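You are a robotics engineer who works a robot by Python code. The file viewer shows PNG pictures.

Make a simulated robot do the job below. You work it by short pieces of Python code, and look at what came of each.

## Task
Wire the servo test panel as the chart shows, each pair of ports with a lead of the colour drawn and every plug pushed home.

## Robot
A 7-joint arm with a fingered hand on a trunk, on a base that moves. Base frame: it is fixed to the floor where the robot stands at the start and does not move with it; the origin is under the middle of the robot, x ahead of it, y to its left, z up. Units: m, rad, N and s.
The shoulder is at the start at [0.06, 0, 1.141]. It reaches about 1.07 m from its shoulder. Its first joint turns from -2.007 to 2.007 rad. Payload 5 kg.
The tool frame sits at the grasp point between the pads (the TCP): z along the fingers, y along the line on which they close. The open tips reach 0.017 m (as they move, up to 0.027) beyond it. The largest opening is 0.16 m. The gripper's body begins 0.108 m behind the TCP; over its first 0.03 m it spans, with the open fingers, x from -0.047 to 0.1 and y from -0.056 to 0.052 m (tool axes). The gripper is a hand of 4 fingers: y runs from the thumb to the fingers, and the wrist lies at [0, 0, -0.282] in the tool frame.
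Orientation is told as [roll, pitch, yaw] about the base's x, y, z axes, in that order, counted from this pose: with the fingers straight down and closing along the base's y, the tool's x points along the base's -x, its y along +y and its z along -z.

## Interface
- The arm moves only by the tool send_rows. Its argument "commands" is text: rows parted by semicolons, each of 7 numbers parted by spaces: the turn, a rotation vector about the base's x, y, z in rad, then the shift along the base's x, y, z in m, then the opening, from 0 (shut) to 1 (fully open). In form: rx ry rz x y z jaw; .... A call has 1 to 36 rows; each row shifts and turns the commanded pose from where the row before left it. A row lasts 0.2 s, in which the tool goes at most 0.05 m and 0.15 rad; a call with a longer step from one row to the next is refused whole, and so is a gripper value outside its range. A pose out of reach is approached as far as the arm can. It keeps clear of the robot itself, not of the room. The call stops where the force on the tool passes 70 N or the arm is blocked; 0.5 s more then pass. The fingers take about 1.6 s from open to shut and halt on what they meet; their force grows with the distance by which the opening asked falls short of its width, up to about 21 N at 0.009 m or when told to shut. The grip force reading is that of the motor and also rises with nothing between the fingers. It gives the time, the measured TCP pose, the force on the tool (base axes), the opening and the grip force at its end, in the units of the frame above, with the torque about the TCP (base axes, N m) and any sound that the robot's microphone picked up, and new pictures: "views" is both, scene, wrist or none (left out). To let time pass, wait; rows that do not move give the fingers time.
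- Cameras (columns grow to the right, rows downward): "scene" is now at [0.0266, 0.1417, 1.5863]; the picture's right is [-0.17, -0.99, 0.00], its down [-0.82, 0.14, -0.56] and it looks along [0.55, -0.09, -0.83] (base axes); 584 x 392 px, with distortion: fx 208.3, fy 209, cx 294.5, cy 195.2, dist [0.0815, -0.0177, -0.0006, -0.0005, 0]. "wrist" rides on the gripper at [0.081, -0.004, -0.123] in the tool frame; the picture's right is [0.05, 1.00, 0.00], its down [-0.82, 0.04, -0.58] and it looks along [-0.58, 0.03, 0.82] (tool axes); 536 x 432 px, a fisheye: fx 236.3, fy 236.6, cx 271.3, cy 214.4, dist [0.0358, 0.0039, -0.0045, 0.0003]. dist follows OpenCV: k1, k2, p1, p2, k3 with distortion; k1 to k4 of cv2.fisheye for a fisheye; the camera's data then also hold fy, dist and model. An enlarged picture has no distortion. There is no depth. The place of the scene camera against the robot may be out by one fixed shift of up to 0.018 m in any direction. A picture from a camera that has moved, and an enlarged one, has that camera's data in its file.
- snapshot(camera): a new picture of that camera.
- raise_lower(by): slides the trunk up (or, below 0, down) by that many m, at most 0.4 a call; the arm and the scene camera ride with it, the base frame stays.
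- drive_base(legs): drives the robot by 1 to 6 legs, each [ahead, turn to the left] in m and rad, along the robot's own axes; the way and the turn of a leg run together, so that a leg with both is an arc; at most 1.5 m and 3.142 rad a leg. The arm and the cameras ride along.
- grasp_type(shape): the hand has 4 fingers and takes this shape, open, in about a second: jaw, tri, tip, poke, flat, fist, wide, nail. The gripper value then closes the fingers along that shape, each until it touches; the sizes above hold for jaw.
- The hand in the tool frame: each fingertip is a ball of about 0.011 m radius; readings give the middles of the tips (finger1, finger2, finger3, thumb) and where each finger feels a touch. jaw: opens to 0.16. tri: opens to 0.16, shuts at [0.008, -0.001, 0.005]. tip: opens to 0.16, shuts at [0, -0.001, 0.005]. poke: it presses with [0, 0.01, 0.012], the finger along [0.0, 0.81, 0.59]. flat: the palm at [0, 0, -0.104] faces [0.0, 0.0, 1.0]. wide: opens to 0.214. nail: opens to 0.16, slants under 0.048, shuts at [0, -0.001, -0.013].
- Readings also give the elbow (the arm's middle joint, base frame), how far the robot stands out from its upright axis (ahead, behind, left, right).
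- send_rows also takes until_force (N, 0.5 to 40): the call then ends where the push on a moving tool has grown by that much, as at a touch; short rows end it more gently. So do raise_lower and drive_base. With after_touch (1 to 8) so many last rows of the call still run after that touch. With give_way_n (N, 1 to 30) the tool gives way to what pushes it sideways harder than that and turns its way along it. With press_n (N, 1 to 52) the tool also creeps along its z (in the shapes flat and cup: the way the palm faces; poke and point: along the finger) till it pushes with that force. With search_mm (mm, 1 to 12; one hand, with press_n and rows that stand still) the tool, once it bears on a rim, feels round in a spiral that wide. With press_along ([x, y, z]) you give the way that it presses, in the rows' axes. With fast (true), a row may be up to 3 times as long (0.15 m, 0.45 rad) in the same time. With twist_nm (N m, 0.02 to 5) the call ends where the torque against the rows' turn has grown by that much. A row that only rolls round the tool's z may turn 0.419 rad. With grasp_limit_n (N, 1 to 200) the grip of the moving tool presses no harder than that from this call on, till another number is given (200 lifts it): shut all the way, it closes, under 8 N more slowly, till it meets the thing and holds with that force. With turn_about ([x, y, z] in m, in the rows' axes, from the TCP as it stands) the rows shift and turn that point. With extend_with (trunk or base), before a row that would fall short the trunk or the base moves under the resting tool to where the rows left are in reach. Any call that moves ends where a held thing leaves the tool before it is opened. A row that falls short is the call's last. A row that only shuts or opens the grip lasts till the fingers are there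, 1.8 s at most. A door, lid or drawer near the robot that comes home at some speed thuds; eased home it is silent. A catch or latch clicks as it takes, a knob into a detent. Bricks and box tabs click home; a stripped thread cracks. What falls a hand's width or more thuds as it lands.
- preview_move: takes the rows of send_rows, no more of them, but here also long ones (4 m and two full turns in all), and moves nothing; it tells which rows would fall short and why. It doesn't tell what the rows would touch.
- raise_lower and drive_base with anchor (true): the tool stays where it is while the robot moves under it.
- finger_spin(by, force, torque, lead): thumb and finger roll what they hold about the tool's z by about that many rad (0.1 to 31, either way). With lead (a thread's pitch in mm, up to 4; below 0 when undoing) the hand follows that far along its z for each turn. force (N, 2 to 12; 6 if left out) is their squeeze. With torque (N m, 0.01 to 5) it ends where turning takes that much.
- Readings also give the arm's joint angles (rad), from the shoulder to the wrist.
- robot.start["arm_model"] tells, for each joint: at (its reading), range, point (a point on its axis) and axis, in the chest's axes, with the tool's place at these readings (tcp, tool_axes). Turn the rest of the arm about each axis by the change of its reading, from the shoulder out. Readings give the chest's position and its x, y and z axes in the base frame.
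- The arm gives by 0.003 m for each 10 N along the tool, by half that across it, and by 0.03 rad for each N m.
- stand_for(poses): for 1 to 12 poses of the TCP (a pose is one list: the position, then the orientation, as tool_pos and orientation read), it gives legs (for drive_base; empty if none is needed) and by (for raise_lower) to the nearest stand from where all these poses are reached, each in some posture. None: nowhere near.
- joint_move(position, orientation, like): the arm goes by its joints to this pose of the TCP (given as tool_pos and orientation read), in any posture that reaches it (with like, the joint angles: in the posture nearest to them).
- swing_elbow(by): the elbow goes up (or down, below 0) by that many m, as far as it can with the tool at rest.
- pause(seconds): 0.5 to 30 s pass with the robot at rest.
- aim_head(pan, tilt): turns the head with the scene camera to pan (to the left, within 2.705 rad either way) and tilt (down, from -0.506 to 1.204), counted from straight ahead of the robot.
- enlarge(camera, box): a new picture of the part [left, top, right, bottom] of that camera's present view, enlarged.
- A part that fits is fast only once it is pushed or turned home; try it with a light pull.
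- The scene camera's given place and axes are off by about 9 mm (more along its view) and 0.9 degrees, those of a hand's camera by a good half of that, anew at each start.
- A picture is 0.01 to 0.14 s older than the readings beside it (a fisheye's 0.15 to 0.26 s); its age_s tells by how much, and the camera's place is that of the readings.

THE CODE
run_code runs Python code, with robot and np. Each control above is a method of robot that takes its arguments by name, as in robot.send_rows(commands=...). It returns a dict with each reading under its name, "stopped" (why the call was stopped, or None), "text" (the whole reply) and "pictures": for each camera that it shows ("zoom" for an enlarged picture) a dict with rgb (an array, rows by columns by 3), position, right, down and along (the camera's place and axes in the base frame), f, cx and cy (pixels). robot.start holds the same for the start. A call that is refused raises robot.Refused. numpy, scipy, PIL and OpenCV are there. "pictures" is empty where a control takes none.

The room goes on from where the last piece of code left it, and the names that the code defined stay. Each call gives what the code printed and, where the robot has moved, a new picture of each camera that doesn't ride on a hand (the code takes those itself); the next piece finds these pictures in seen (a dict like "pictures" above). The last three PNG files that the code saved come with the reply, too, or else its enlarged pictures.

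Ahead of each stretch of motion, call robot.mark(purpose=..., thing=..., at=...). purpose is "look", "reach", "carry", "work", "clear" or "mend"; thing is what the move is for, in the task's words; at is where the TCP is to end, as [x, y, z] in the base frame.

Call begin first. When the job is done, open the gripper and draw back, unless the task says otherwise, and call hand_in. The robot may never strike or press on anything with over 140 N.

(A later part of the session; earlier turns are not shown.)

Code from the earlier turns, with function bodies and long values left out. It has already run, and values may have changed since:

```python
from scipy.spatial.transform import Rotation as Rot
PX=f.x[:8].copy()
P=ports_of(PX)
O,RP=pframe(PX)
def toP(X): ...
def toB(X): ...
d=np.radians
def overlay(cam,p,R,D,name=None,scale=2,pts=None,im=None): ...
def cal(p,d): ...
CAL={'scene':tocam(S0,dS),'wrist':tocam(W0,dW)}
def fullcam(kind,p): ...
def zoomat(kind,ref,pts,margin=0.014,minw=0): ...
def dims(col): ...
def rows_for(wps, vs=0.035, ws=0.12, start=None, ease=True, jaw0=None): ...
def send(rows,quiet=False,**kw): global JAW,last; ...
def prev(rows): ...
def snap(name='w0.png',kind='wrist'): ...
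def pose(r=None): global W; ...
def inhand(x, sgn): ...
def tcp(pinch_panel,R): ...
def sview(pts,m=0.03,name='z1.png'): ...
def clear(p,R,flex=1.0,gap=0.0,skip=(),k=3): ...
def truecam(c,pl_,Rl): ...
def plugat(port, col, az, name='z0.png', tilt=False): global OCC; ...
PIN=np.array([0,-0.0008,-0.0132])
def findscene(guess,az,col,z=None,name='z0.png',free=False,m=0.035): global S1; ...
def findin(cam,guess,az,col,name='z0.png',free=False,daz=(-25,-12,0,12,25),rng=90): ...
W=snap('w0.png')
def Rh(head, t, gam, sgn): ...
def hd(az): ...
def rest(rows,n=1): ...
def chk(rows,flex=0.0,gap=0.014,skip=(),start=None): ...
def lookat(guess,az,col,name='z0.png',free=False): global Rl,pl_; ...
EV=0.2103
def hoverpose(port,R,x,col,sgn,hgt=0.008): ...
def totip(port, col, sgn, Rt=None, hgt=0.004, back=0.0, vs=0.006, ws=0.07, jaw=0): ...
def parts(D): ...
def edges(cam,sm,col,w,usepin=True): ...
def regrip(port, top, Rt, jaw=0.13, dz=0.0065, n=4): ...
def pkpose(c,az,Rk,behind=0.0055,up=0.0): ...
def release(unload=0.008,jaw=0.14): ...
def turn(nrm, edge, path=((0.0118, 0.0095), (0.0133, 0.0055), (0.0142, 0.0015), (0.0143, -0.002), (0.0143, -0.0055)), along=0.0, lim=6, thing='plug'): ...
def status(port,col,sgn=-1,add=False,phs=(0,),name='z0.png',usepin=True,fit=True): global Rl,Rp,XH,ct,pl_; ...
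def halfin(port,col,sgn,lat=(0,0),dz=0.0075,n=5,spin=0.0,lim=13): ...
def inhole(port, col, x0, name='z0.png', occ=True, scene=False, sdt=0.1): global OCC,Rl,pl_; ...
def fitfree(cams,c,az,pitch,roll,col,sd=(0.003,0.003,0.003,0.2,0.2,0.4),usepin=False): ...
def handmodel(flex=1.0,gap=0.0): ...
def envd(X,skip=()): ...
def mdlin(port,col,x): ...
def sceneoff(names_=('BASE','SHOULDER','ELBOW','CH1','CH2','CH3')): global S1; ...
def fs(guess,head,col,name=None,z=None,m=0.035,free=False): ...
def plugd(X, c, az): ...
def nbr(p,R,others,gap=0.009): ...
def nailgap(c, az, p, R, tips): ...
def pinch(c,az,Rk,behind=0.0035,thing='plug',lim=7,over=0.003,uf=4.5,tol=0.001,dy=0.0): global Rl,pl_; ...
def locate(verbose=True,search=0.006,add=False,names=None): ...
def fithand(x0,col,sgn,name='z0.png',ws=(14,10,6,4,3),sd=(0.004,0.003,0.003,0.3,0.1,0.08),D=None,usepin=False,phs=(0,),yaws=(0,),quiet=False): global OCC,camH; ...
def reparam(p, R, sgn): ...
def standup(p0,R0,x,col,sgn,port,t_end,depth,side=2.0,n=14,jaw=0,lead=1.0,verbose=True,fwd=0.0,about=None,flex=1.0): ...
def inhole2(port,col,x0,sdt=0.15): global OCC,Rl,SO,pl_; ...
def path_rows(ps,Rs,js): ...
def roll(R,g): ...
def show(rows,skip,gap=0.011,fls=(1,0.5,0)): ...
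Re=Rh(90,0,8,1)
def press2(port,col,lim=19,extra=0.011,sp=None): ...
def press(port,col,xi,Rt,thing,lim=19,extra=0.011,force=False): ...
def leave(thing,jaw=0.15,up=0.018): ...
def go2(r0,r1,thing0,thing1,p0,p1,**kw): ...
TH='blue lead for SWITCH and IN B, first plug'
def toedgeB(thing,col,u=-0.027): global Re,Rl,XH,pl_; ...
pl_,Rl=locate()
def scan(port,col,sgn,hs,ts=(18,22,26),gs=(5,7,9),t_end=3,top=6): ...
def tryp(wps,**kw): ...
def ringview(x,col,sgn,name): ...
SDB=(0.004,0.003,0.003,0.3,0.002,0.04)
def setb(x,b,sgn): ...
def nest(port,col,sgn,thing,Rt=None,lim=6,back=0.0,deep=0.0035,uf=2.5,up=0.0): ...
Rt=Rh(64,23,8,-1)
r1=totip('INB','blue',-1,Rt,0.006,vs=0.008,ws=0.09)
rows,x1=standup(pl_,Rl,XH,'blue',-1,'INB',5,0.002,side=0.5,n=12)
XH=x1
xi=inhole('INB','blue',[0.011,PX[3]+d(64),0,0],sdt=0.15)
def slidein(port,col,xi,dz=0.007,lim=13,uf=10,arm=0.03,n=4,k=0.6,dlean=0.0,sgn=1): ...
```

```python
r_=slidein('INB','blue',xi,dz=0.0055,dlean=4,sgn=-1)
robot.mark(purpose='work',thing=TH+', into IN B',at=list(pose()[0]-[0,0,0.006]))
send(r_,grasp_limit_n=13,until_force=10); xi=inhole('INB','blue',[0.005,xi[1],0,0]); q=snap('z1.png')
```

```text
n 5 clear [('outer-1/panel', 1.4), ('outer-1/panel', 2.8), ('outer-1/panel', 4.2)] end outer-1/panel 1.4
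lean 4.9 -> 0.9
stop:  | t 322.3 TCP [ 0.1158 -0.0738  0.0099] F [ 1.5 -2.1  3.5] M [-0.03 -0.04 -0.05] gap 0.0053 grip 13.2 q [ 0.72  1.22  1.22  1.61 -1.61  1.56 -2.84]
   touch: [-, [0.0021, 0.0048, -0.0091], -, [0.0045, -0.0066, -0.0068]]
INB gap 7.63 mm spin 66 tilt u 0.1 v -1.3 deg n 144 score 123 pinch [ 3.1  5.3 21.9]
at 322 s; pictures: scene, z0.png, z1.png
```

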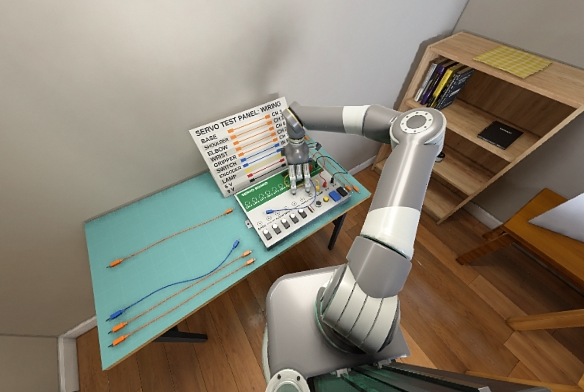

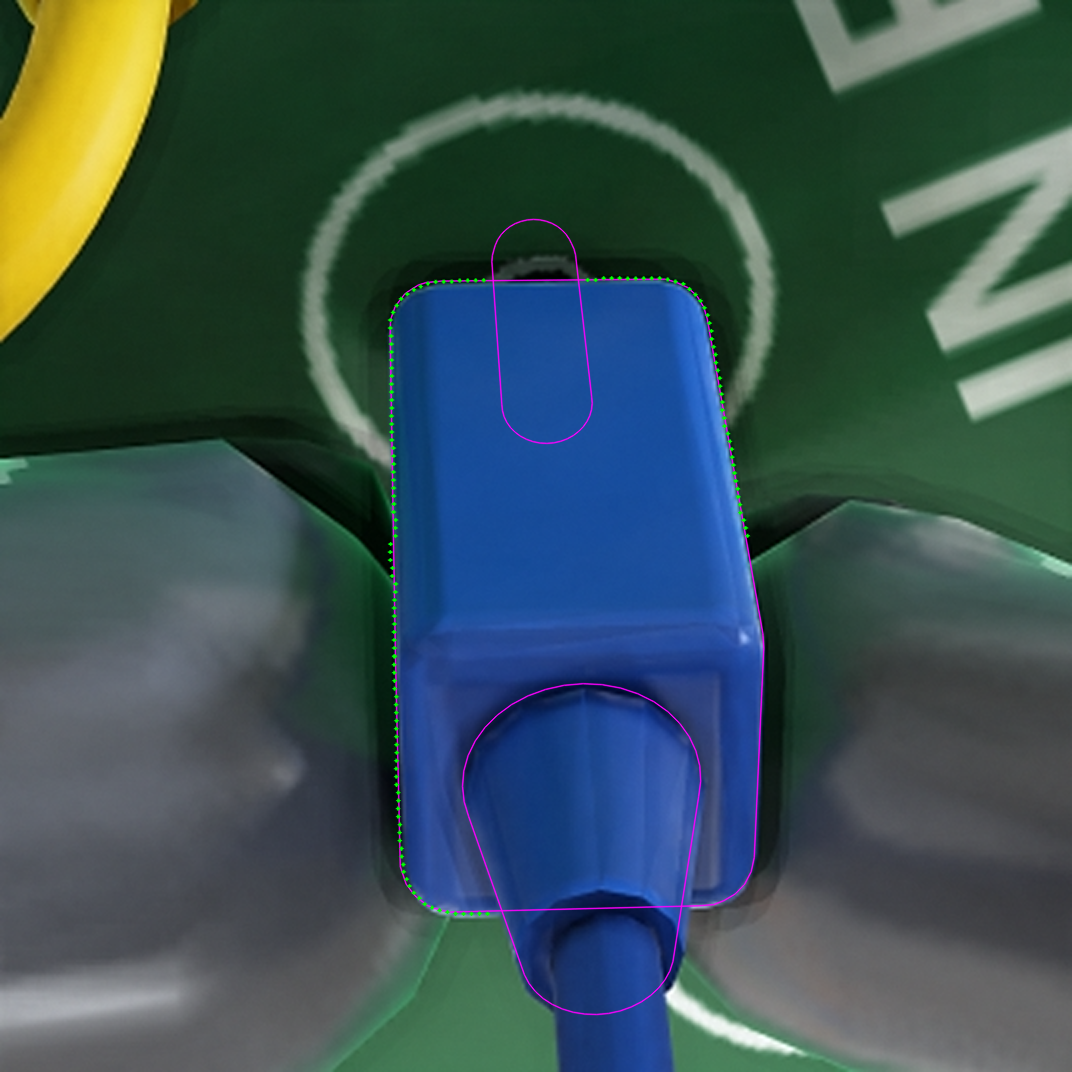

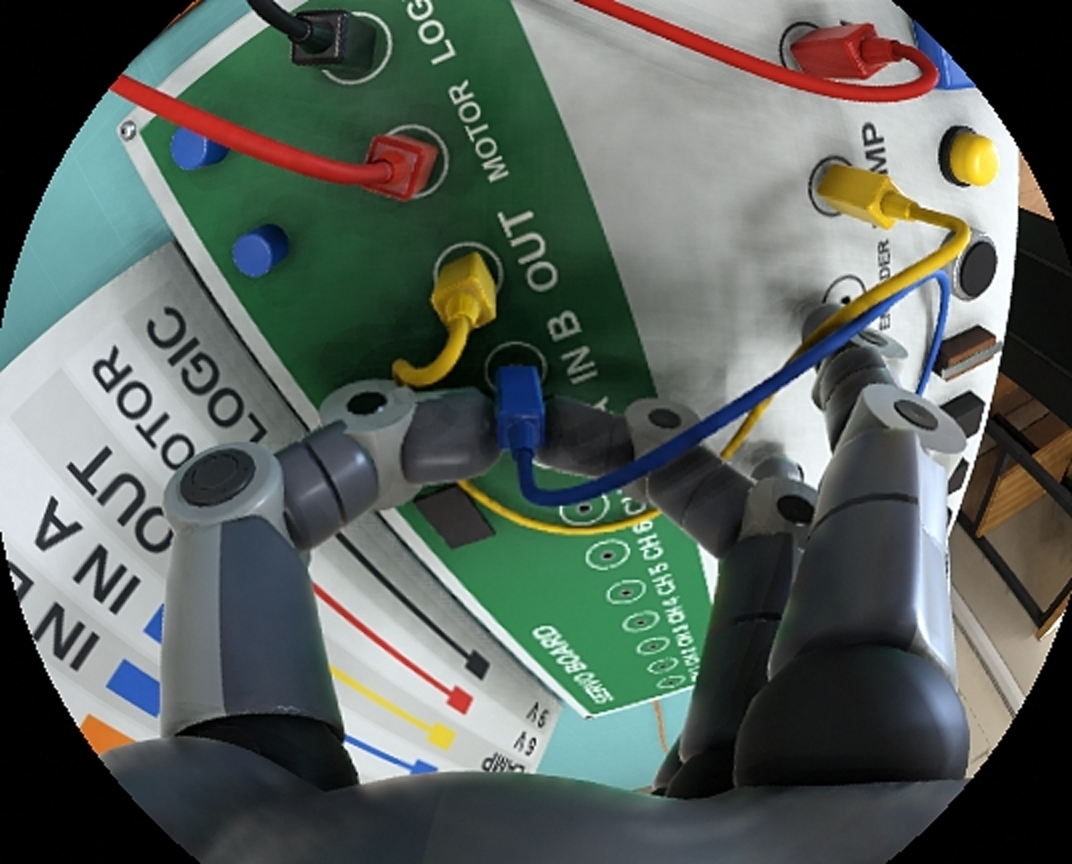

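```python
x=press('INB','blue',xi,Rh(52,0,3,-1),TH+', home in IN B'); q=snap('z2.png')
```

```text
n 5 clear [('nail/panel', 7.7), ('nail/OUT', 11.3), ('nail/OUT', 14.0)] end nail/OUT 11.3
stop:  | t 324.2 TCP [ 0.1129 -0.0786  0.0276] F [ 0.5 -0.2 -0.5] M [-0.03 -0.04 -0.05] gap 0.0213 grip 0.0 q [ 0.78  1.19  1.26  1.67 -1.61  1.52 -2.59]
   mean force: [-0.3, -0.12, 0.18]
INB gap 6.54 mm spin 72 tilt u -1.1 v -1.6 deg n 163 score 145 pinch [-0.4  0.3 40. ]
stop: stopped in row 12: the force on the tool changed by as much as was ask | t 327.9 TCP [ 0.1135 -0.0794  0.019 ] F [-2.   1.2  3. ] M [-0.02  0.03 -0.01] gap 0.0041 grip 21.4 q [ 0.78  1.2   1.25  1.67 -1.61  1.5  -2.58]
   touch: [-, [0.0006, 0.0044, -0.0038], -, [0.001, -0.0075, -0.0045]] | heard: snap
INB gap 0.37 mm spin 54 tilt u 1.1 v -0.6 deg n 124 score 95 pinch [ 1.   0.1 31.7]
['6V', 'MOTOR', '9V', 'LOGIC', 'OUT', 'LAMP', 'INB']
at 328 s; pictures: scene, z1.png, z0.png, z2.png
```

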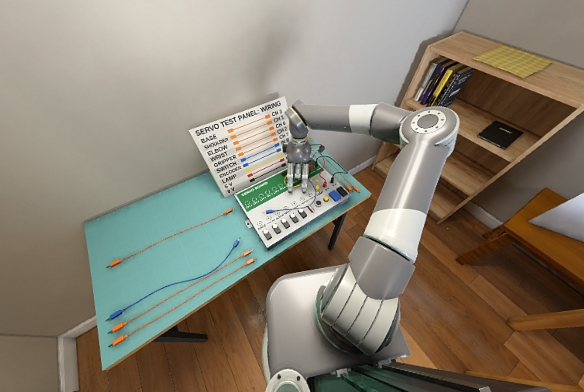

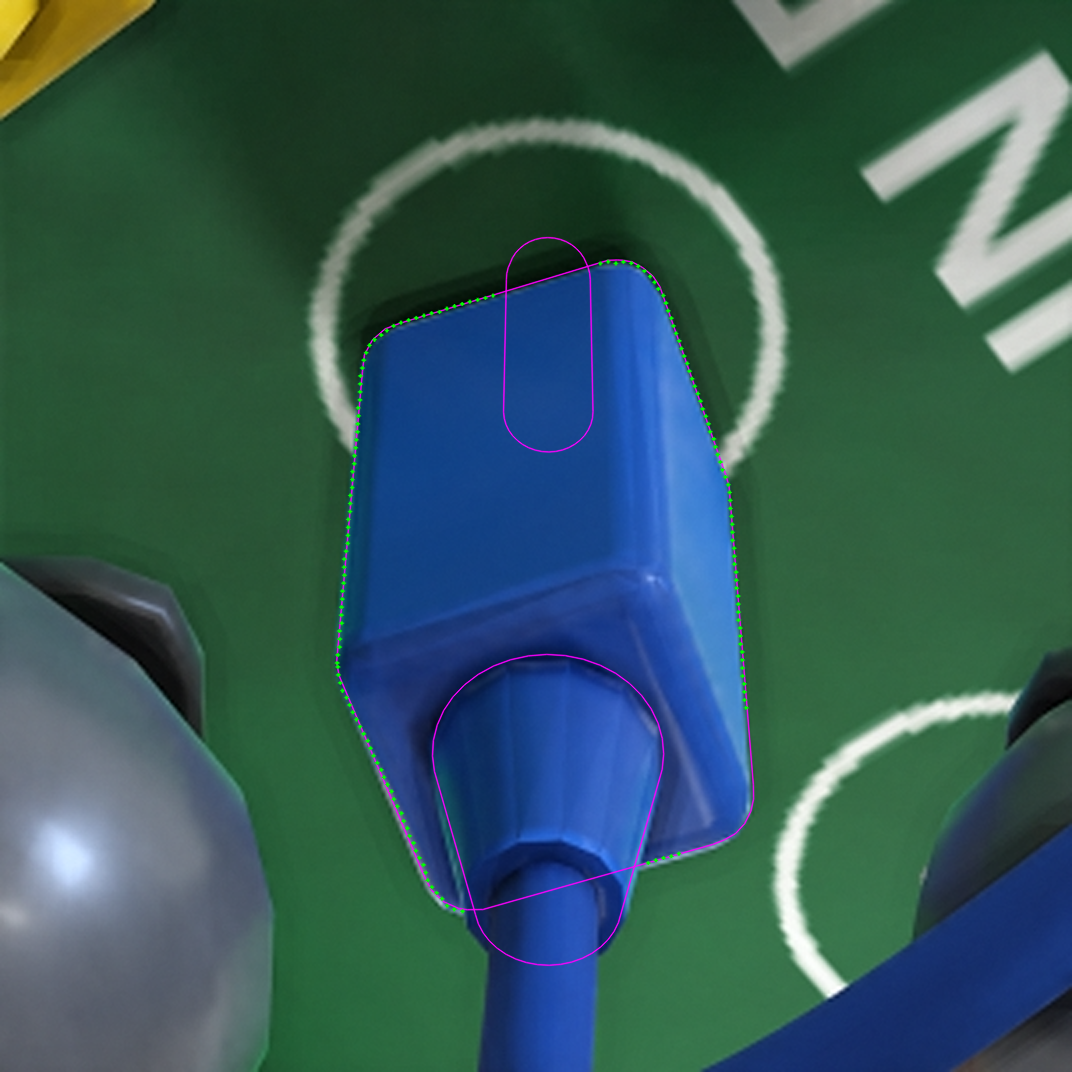

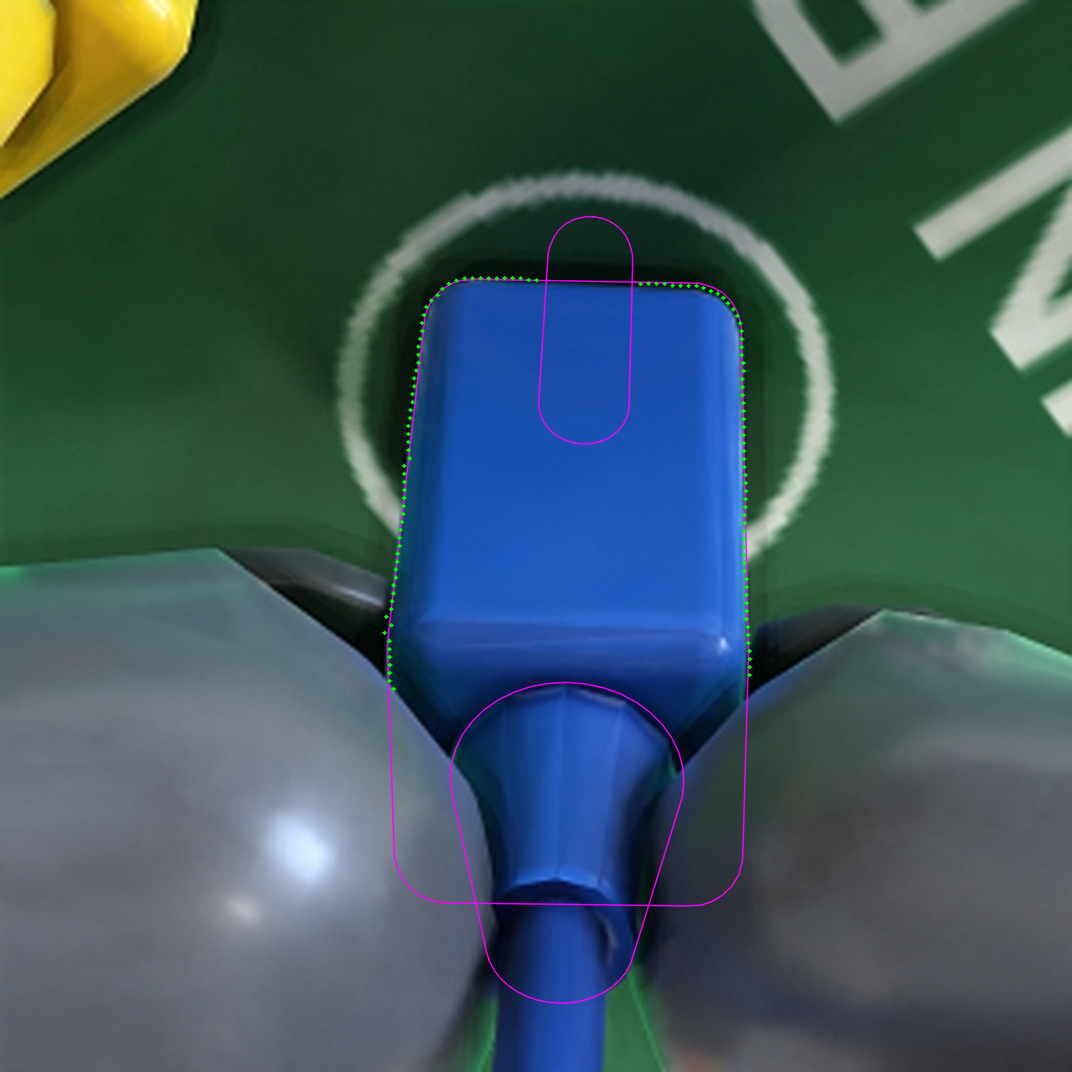

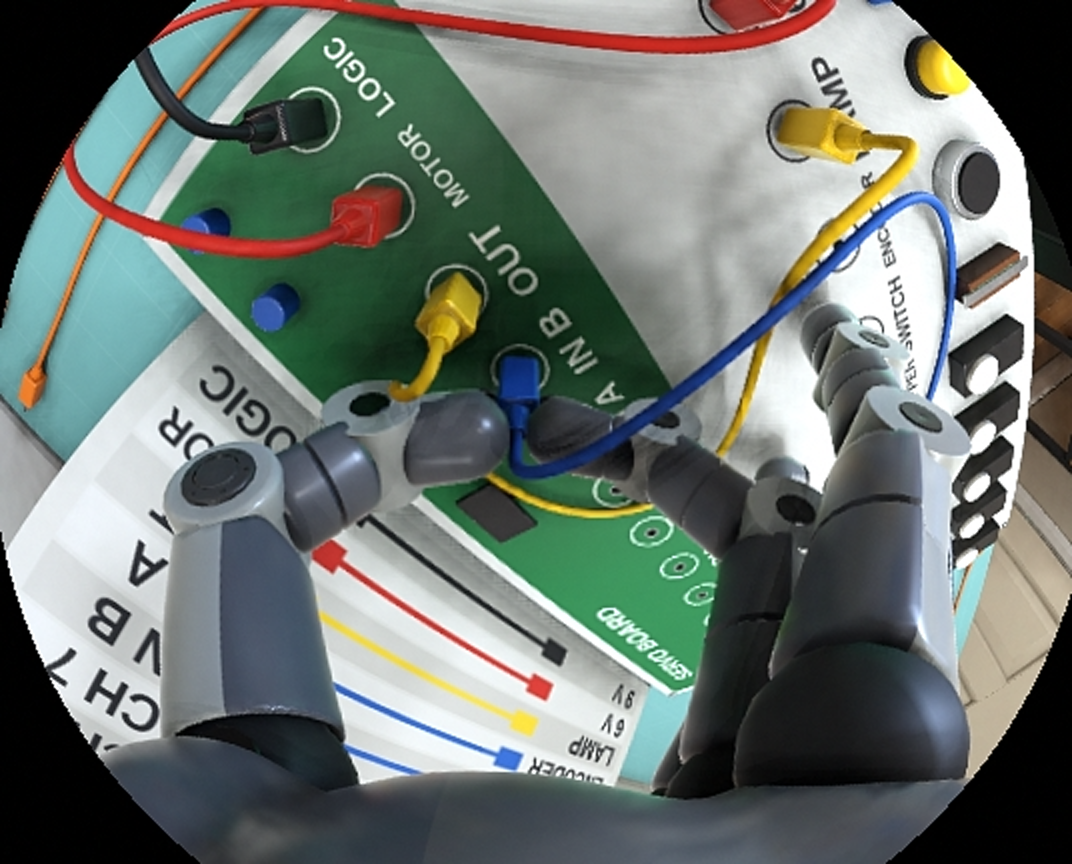

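```python
SO=sceneoff(); c,az=fs(toB([0.03,0.125,0.006]),70,'blue','z1.png'); h_=np.degrees(az-PX[3])
TH2='blue lead for SWITCH and IN B, second plug'
Rk=Rh(h_,0,3.5,1); pk=pkpose(c,az,Rk,0.0033,0.016); r0,p0,Rc=leave('',0.2,0.016); Ra=Rh(42,0,3,-1); Rb=Rh(h_+55,0,3.5,1)
r1=rest(rows_for([(tcp([0.112,-0.06,0.11],Ra),Ra,0.2),(tcp([0.05,0.075,0.11],Rb),Rb,0.14),(pk+[0,0,0.03],Rk,0.135),(pk,Rk,0.135)],start=(p0,Rc),jaw0=0.2,ws=0.135),2); chk(np.r_[r0,r1],flex=0,gap=0.014,skip=('INB',)); prev(np.r_[r0,r1])
print([(a,float(b)) for a,b in clear(pkpose(c,az,Rk,0.0033),Rk,0,0.01,k=6)])
```

```text
scene off [-0.8  0.3  0. ] 6
blue at [ 21.8 128.6   6. ] heading 67.7 pitch 0.0 roll -0.0 n 67 score 54
n 31 clear [('thumb/parts', 10.7), ('thumb/OUT', 12.4), ('thumb/OUT', 13.7)] end thumb/parts 10.7
every row is in reach
fingertips at the last pose, as now bent (base frame): [[0.709, -0.029, 0.87], [0.622, -0.048, 0.881], [0.704, -0.089, 0.871], [0.595, -0.045, 0.882]]
[('nail/panel', -1.8), ('thumb/panel', -0.3), ('finger/panel', 0.4), ('thumb/parts', 3.1), ('outer+1/panel', 9.9), ('outer-1/panel', 9.9)]
at 328 s; pictures: scene, z1.png
```

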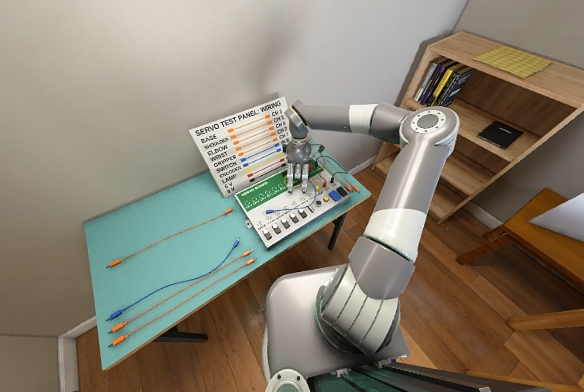

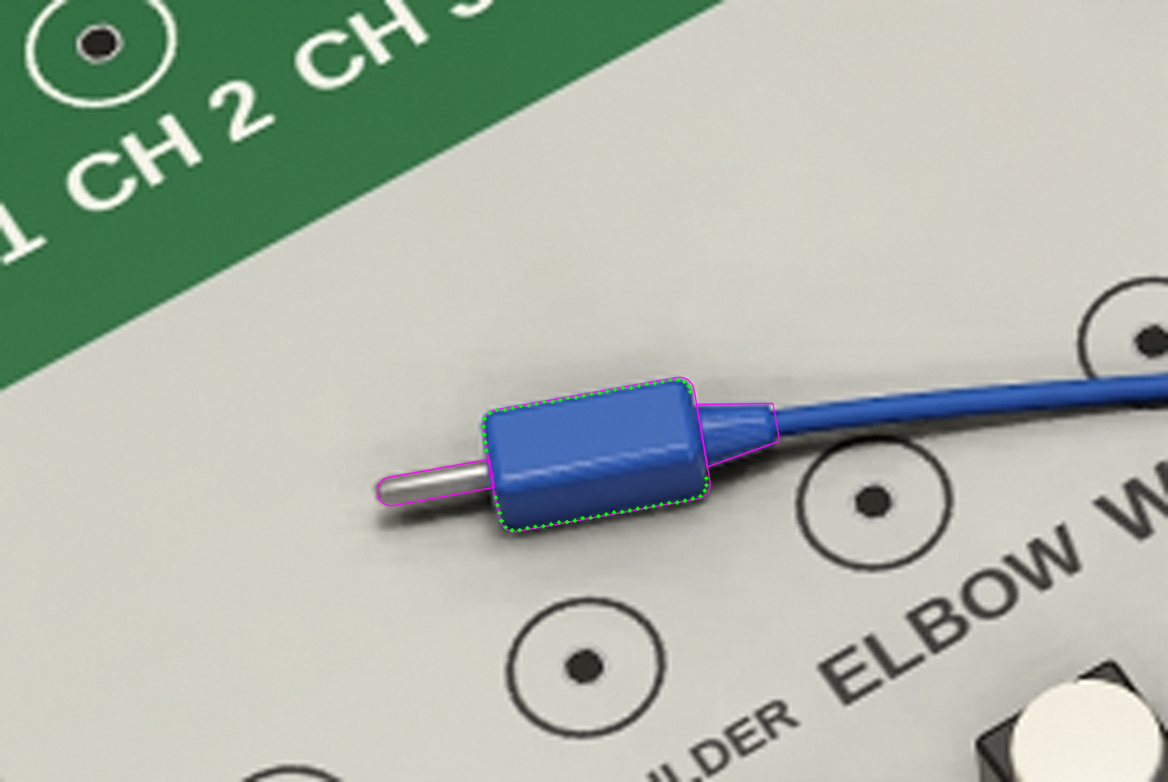

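```python
go2(r0,r1,TH,TH2,p0,pk); c2,az2,_,_=lookat(c,az,'blue',name='z1.png')
if np.linalg.norm(c2-c)<0.003 and abs(az2-az)<d(5):
    c,az=c2,az2; Rk=Rh(np.degrees(az-PX[3]),0,3.5,1); ok=pinch(c,az,Rk,0.0035,TH2)
    if ok: XH=fithand([0.0035,0,0.0055,0,0,0],'blue',1,usepin=True); pl_,Rl=locate(); print(toP(pl_+Rl@PIN))
```

```text
stop:  | t 334.5 TCP [0.0246 0.1245 0.0119] F [ 0.2 -0.3 -0.2] M [-0.02 -0.    0.01] gap 0.0231 grip 0.0 q [ 0.69  1.11  1.35  2.22 -1.74  1.32  1.04]
   mean force: [0.21, 0.12, -0.37]
rings 13 shift [ 1.  -0.5 -0.1] rot [ 0.3  0.5 -1.6] rms 0.27
blue at [ 21.8 128.6   6. ] heading 67.6 pitch -0.0 roll 0.0 n 140 score 104
stop: stopped in row 7: the force on the tool changed by as much as was aske | t 336.7 TCP [ 0.0203  0.1252 -0.0014] F [-0.9 -0.6  2.6] M [ 0.03  0.06 -0.01] gap 0.0228 grip 0.1 q [ 0.68  1.12  1.32  2.23 -1.77  1.3   1.07]
   touch: [-, -, -, [0.0007, -0.0241, -0.0021]]
above the aim by 0.1 mm
stop:  | t 338.8 TCP [ 0.0218  0.1229 -0.0019] F [ 1.1 -1.1  7.6] M [-0.16 -0.52 -0.07] gap 0.0081 grip 6.9 q [ 0.68  1.12  1.32  2.24 -1.78  1.29  1.09]
   touch: [[0.0309, 0.1062, 0.0077], [0.0002, 0.0033, -0.013], [-0.0299, 0.1049, 0.0069], [0.0, -0.01, -0.0105]]
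in hand: behind 3.1 side 0.5 off 6.6 mm; pivot 2.6 yaw -1.2 roll 4.5 deg; n=154 score=139
rings 11 shift [ 0.3 -0.9  0.3] rot [-0.4  3.3 -0.3] rms 0.36
[0.02099108 0.12531503 0.0108206 ]
at 339 s; pictures: scene, z1.png, z0.png
```

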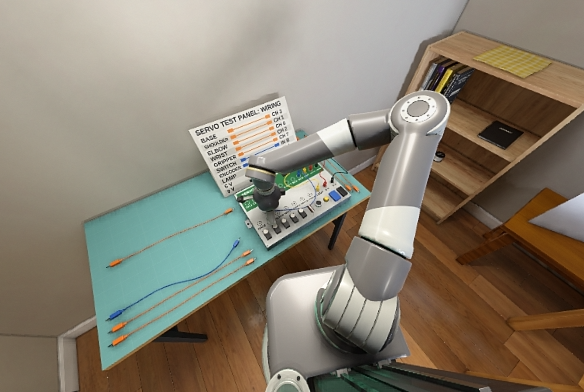

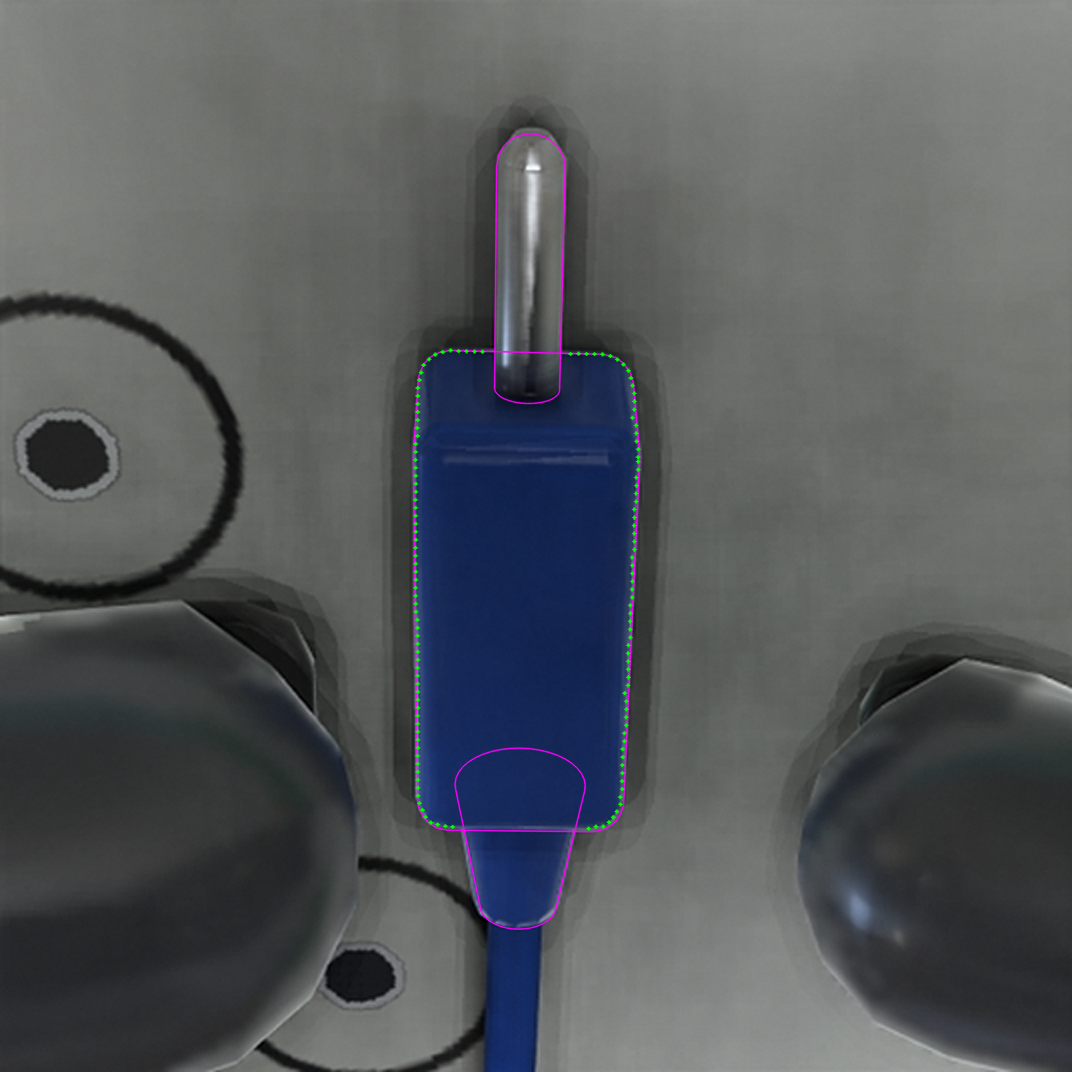

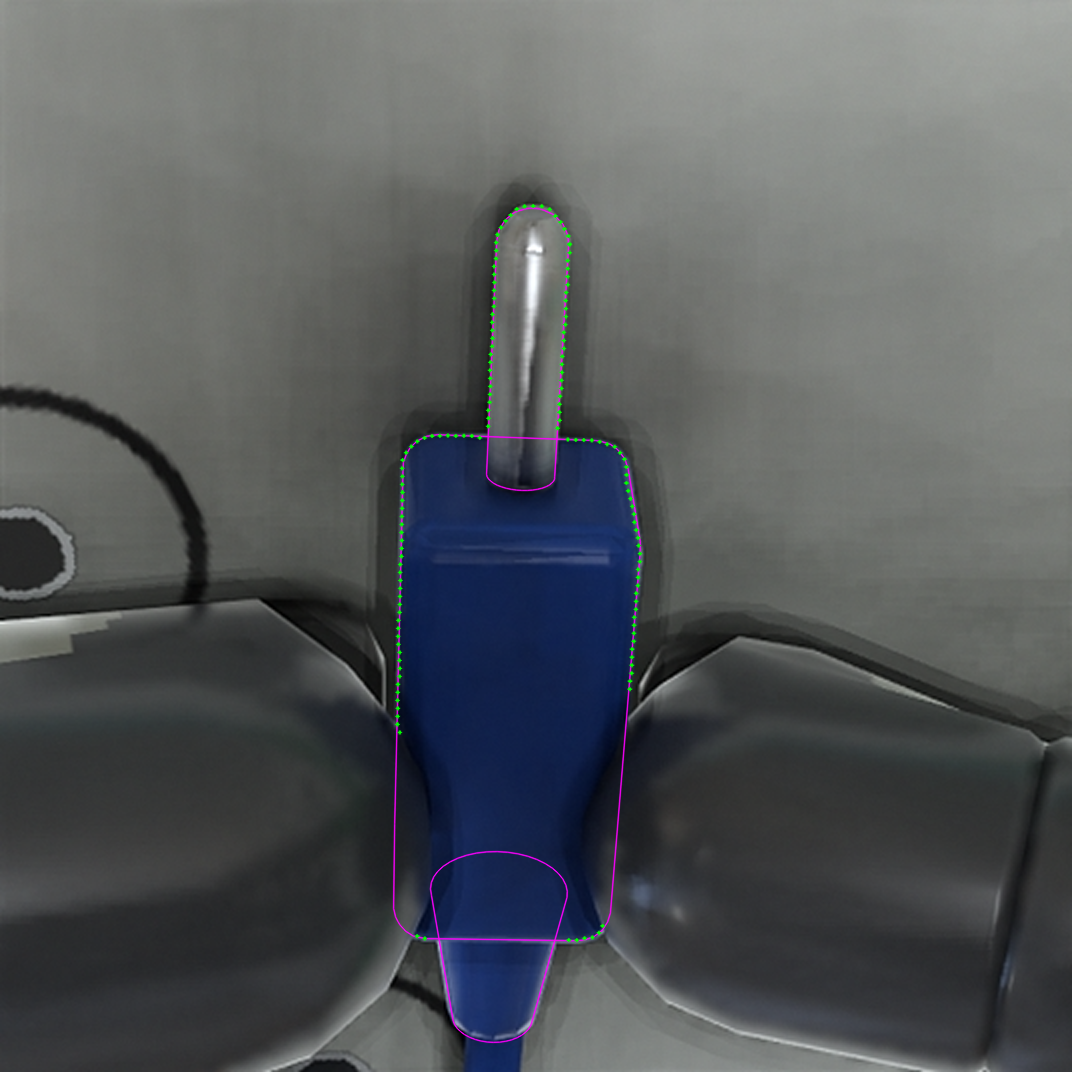

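```python
DC={'blue':-0.002,'yellow':0.0008,'orange':0.0}
def shiftray(x,s,sgn):
    pc,Rc=pose(); cp=Rc.T@(np.array(cal(fullcam('wrist',W),CAL['wrist'])['position'])-pc); p,R=inhand(x,sgn); v=p-cp; v/=np.linalg.norm(v); q=v@R
    y=x.copy(); y[:3]+=s*np.array([q[0],q[1],-q[2]]); return y
def fh(x0,col,sgn,name='z0.png',phs=(0,),sd=None):
    x0=shiftray(np.array(x0,float),-DC[col],sgn); kw={} if sd is None else {'sd':sd}
    x=fithand(x0,col,sgn,name=name,phs=phs,usepin=(sgn>0),quiet=True,**kw)
    if x is None: return None
    x=shiftray(x,DC[col],sgn); print('in hand: behind %.1f side %.1f off %.1f mm; pivot %.1f yaw %.1f roll %.1f deg'%(*(x[:3]*1000),*np.degrees(x[3:]))); return x
XH=fh([0.004,0,0.005,0,0,0],'blue',1)
def toedgeA(thing,col,u=0.105,via=None):
    global XH,pl_,Rl,Re
    pc,Rc=pose(); pp=toP(pc+Rc@PIN); h0=np.degrees(np.arctan2(*(RP.T@Rc[:,0])[[1,0]])); Re=Rh(90,0,8,1); Ra=Rh(h0+(90-h0)*0.1,0,6,1); Rb=Rh(h0+(90-h0)*0.8,0,8,1)
    pe=tcp([u+0.001,EV+0.0105,0.0175],Re); mid=[pp[0]*0.25+u*0.75,pp[1]*0.25+(EV+0.01)*0.75,0.04] if via is None else via
    rows=rest(rows_for([(tcp(pp+[0.001,0.001,0.02],Ra),Ra,0),(tcp(mid,Rb),Rb,0),(tcp([u+0.001,EV+0.009,0.028],Re),Re,0),(pe,Re,0)],vs=0.02),2); chk(rows,flex=1,gap=0)
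    robot.mark(purpose='carry',thing=thing,at=list(pe))
    send(rows,grasp_limit_n=7); x=fh(XH,col,1,name='z1.png'); pl_,Rl=locate(); print(toP(pl_+Rl@PIN)); return x
PATHA=((0.0118,0.0095),(0.0133,0.0055),(0.0142,0.0015),(0.0145,-0.0015),(0.0147,-0.003))
x=toedgeA(TH2,'blue')
if x is not None and abs(x[0]-XH[0])<0.002 and abs(x[2]-XH[2])<0.002 and abs(x[3])<d(8):
    XH=x; turn(90,EV,path=PATHA,along=toP(pl_+Rl@PIN)[0]-0.1045,thing=TH2); XH=fh([XH[0],0,0.005,d(42),d(2),0],'blue',1,phs=(0,-12,12)); pl_,Rl=locate(); print(toP(pl_+Rl@PIN))
```

```text
in hand: behind 4.2 side 0.6 off 4.7 mm; pivot 2.5 yaw -1.2 roll 4.5 deg
n 12 clear [('outer-1/panel', -0.7), ('nail/panel', 4.6), ('nail/panel', 11.0)] end nail/panel 4.6
stop:  | t 341.4 TCP [0.1065 0.2192 0.0028] F [-0.1 -0.7 -0.5] M [-0.02 -0.03  0.  ] gap 0.0077 grip 6.9 q [ 0.37  1.15  1.28  2.   -1.76  1.29  0.77]
   mean force: [0.1, 0.64, -0.12] | touch: [-, [0.0002, 0.005, -0.0117], -, [-0.0005, -0.0083, -0.0132]]
in hand: behind 4.0 side 0.6 off 5.2 mm; pivot 2.9 yaw -1.6 roll 5.1 deg
rings 13 shift [ 1.2  0.3 -0.3] rot [ 0.1 -1.8 -0.1] rms 0.21
[0.10441403 0.21983301 0.01539741]
n 7 clear [('outer-1/panel', -0.3), ('thumb/panel', -0.0), ('outer-1/panel', 0.4)] end outer-1/panel -0.3
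stop:  | t 343.0 TCP [ 0.1085  0.2252 -0.0148] F [-0.9  1.2  0.5] M [-0.    0.03 -0.03] gap 0.0071 grip 5.5 q [ 0.35  1.18  1.25  2.   -1.8   1.28  0.8 ]
   mean force: [-0.61, 0.84, 0.82] | touch: [-, [0.0013, 0.0049, -0.0079], -, [0.0012, -0.008, -0.0098]]
in hand: behind 4.0 side 0.3 off 4.4 mm; pivot 36.4 yaw 3.9 roll 3.5 deg
rings 12 shift [0.6 1.1 0.2] rot [ 0.  -0.8 -0.6] rms 0.22
[ 0.10513942  0.22511492 -0.00194108]
at 343 s; pictures: scene, z1.png, z0.png
```

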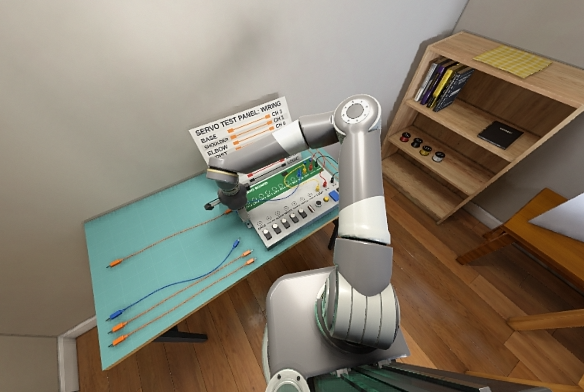

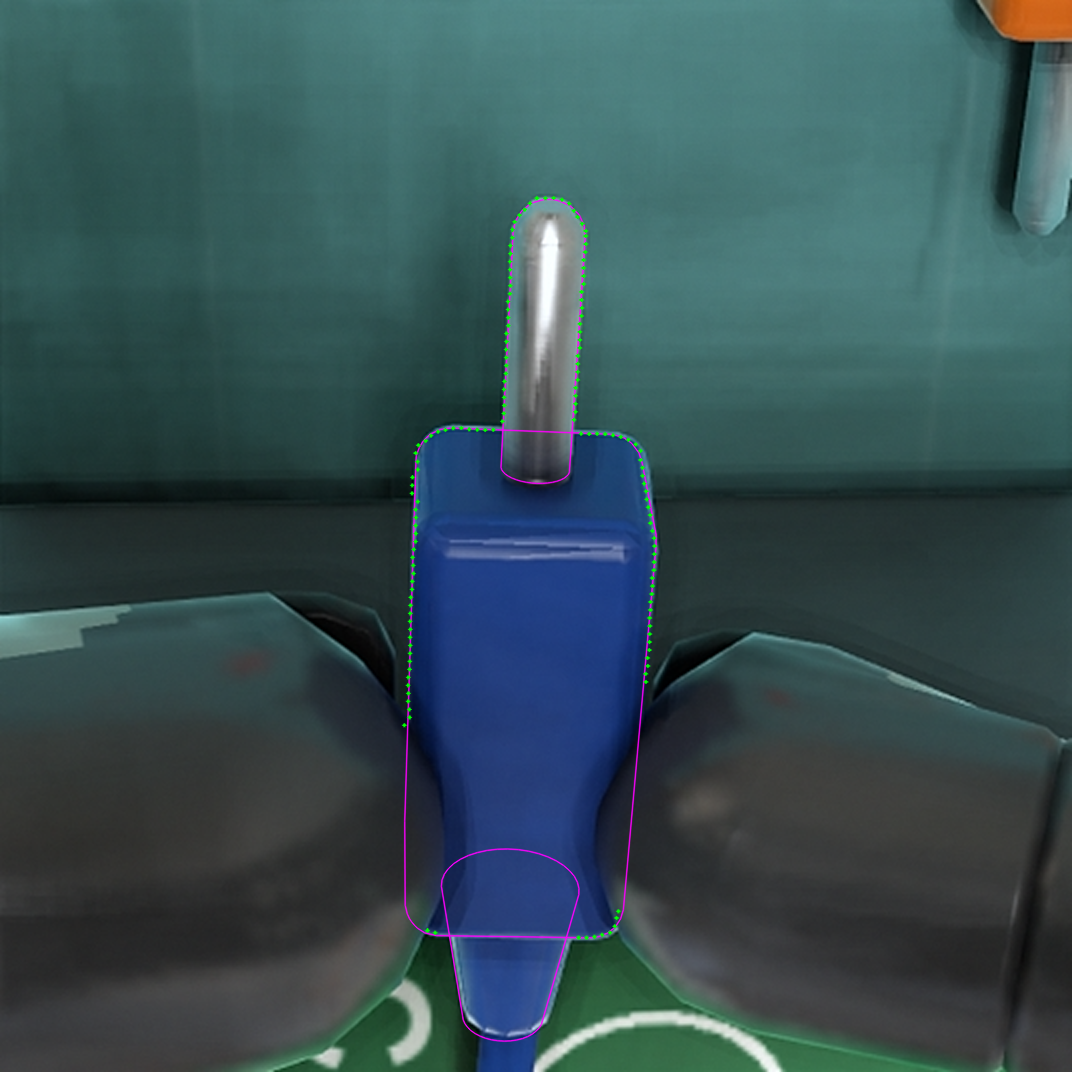

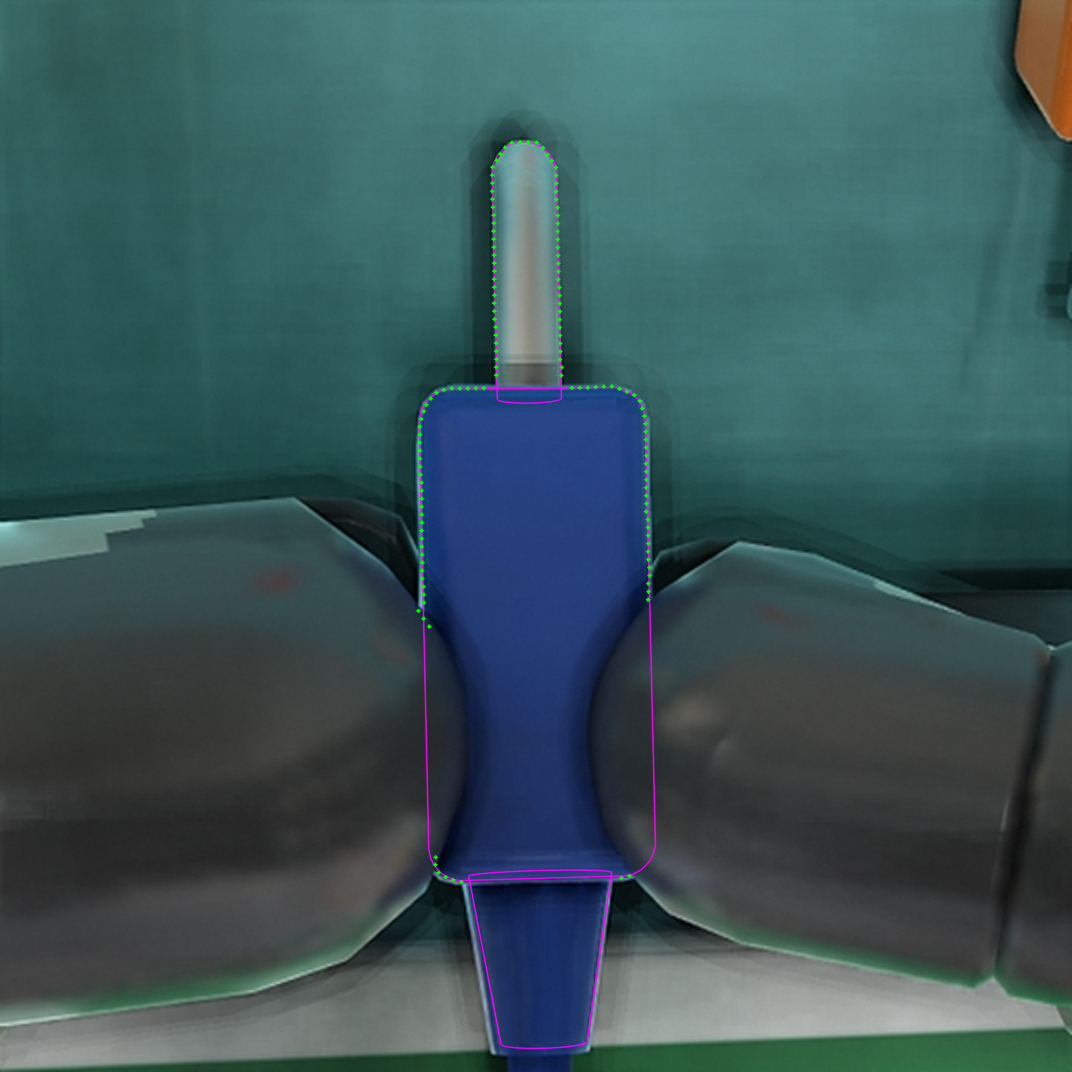

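```python
XS=XH.copy(); XH=XH.copy(); XH[3]=d(42)
for h_ in (95,110,120,131): scan('SWITCH','blue',1,(h_,),ts=(20,23),gs=(5,7,9),top=2)
XH=XS
```

```text
(95, 20, 7, [('thumb/parts', 1.7), ('outer+1/panel', 2.4)])
(95, 23, 7, [('thumb/parts', 1.6), ('outer+1/panel', 1.7)])
(110, 20, 9, [('outer+1/panel', 5.8), ('thumb/parts', 6.1)])
(110, 23, 9, [('thumb/parts', 5.0), ('outer+1/panel', 5.2)])
(120, 20, 9, [('outer+1/panel', 5.8), ('thumb/parts', 5.9)])
(120, 23, 9, [('outer+1/panel', 5.2), ('thumb/parts', 6.7)])
(131, 20, 9, [('outer+1/panel', 5.8), ('thumb/parts', 5.9)])
(131, 23, 9, [('thumb/parts', 5.2), ('outer+1/panel', 5.2)])
at 343 s; pictures: none, as the robot has not moved
```

```python
XH[3]=d(42); R1_=Rh(115,21,8.5,1); pe=hoverpose('SWITCH',R1_,XH,'blue',1,0.014); ppe=toP(pe+R1_@PIN); pc,Rc=pose(); pp=toP(pc+Rc@PIN)
Ra=Rh(93,4,8,1); Rb=Rh(102,10,8,1); Rc_=Rh(110,17,8.5,1)
r0=np.array([np.r_[0,0,0,RP@[0.0005,0.0003,-0.0026],0],np.zeros(7)]); p0=pc+r0[0,3:6]; pp=toP(p0+Rc@PIN)
rows=rest(rows_for([(tcp(pp+[0,0.002,0.008],Re),Re,0),(tcp(pp+[-0.003,0.0,0.045],Re),Re,0),(tcp([0.065,0.13,0.125],Ra),Ra,0),(tcp([0.03,-0.04,0.17],Rb),Rb,0),(tcp([0.02,-0.15,0.14],Rc_),Rc_,0),(tcp(ppe+[0.005,-0.03,0.06],R1_),R1_,0),(pe+[0,0,0.015],R1_,0),(pe,R1_,0)],vs=0.03,start=(p0,Rc)),2); rows=np.r_[r0,rows]; chk(rows,flex=1,gap=0,skip=('SWITCH',)); prev(rows)
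robot.mark(purpose='carry',thing=TH2+', to SWITCH',at=list(pe))
send(rows,grasp_limit_n=6.5); XH=fh(XH,'blue',1,phs=(0,-10,10)); status('SWITCH','blue',1,fit=False); q=snap('z1.png'); sview([toB([0.05,-0.05,0.0])],0.17,'z2.png')
```

```text
n 28 clear [('outer-1/panel', -0.2), ('thumb/panel', 2.5), ('nail/panel', 15.5)] end thumb/parts 17.6
every row is in reach
fingertips at the last pose, as now bent (base frame): [[0.693, -0.12, 0.886], [0.641, -0.192, 0.9], [0.727, -0.165, 0.907], [0.619, -0.21, 0.898]]
stop:  | t 348.7 TCP [ 0.0079 -0.0312  0.0287] F [-0.5 -0.5  0.3] M [0.02 0.05 0.  ] gap 0.0054 grip 6.8 q [ 1.03  0.99  1.34  2.41 -2.1   1.23  0.3 ]
   mean force: [0.09, -0.12, -0.49] | touch: [-, [0.0015, 0.005, -0.0081], -, [0.0002, -0.0071, -0.0099]]
in hand: behind 4.6 side -0.7 off 5.5 mm; pivot 41.2 yaw 5.0 roll 3.3 deg
rings 9 shift [-0.7 -1.3 -1.4] rot [-0.8 -0.  -1.2] rms 0.39
tip centre - hole (mm) [ 0.63  0.42 10.93] axis [-0.154  0.445 -0.882] off vertical 28.1 [('thumb/parts', 15.3), ('outer+1/panel', 16.9), ('nail/panel', 23.5)]
at 349 s; pictures: scene, z0.png, z1.png, z2.png
```

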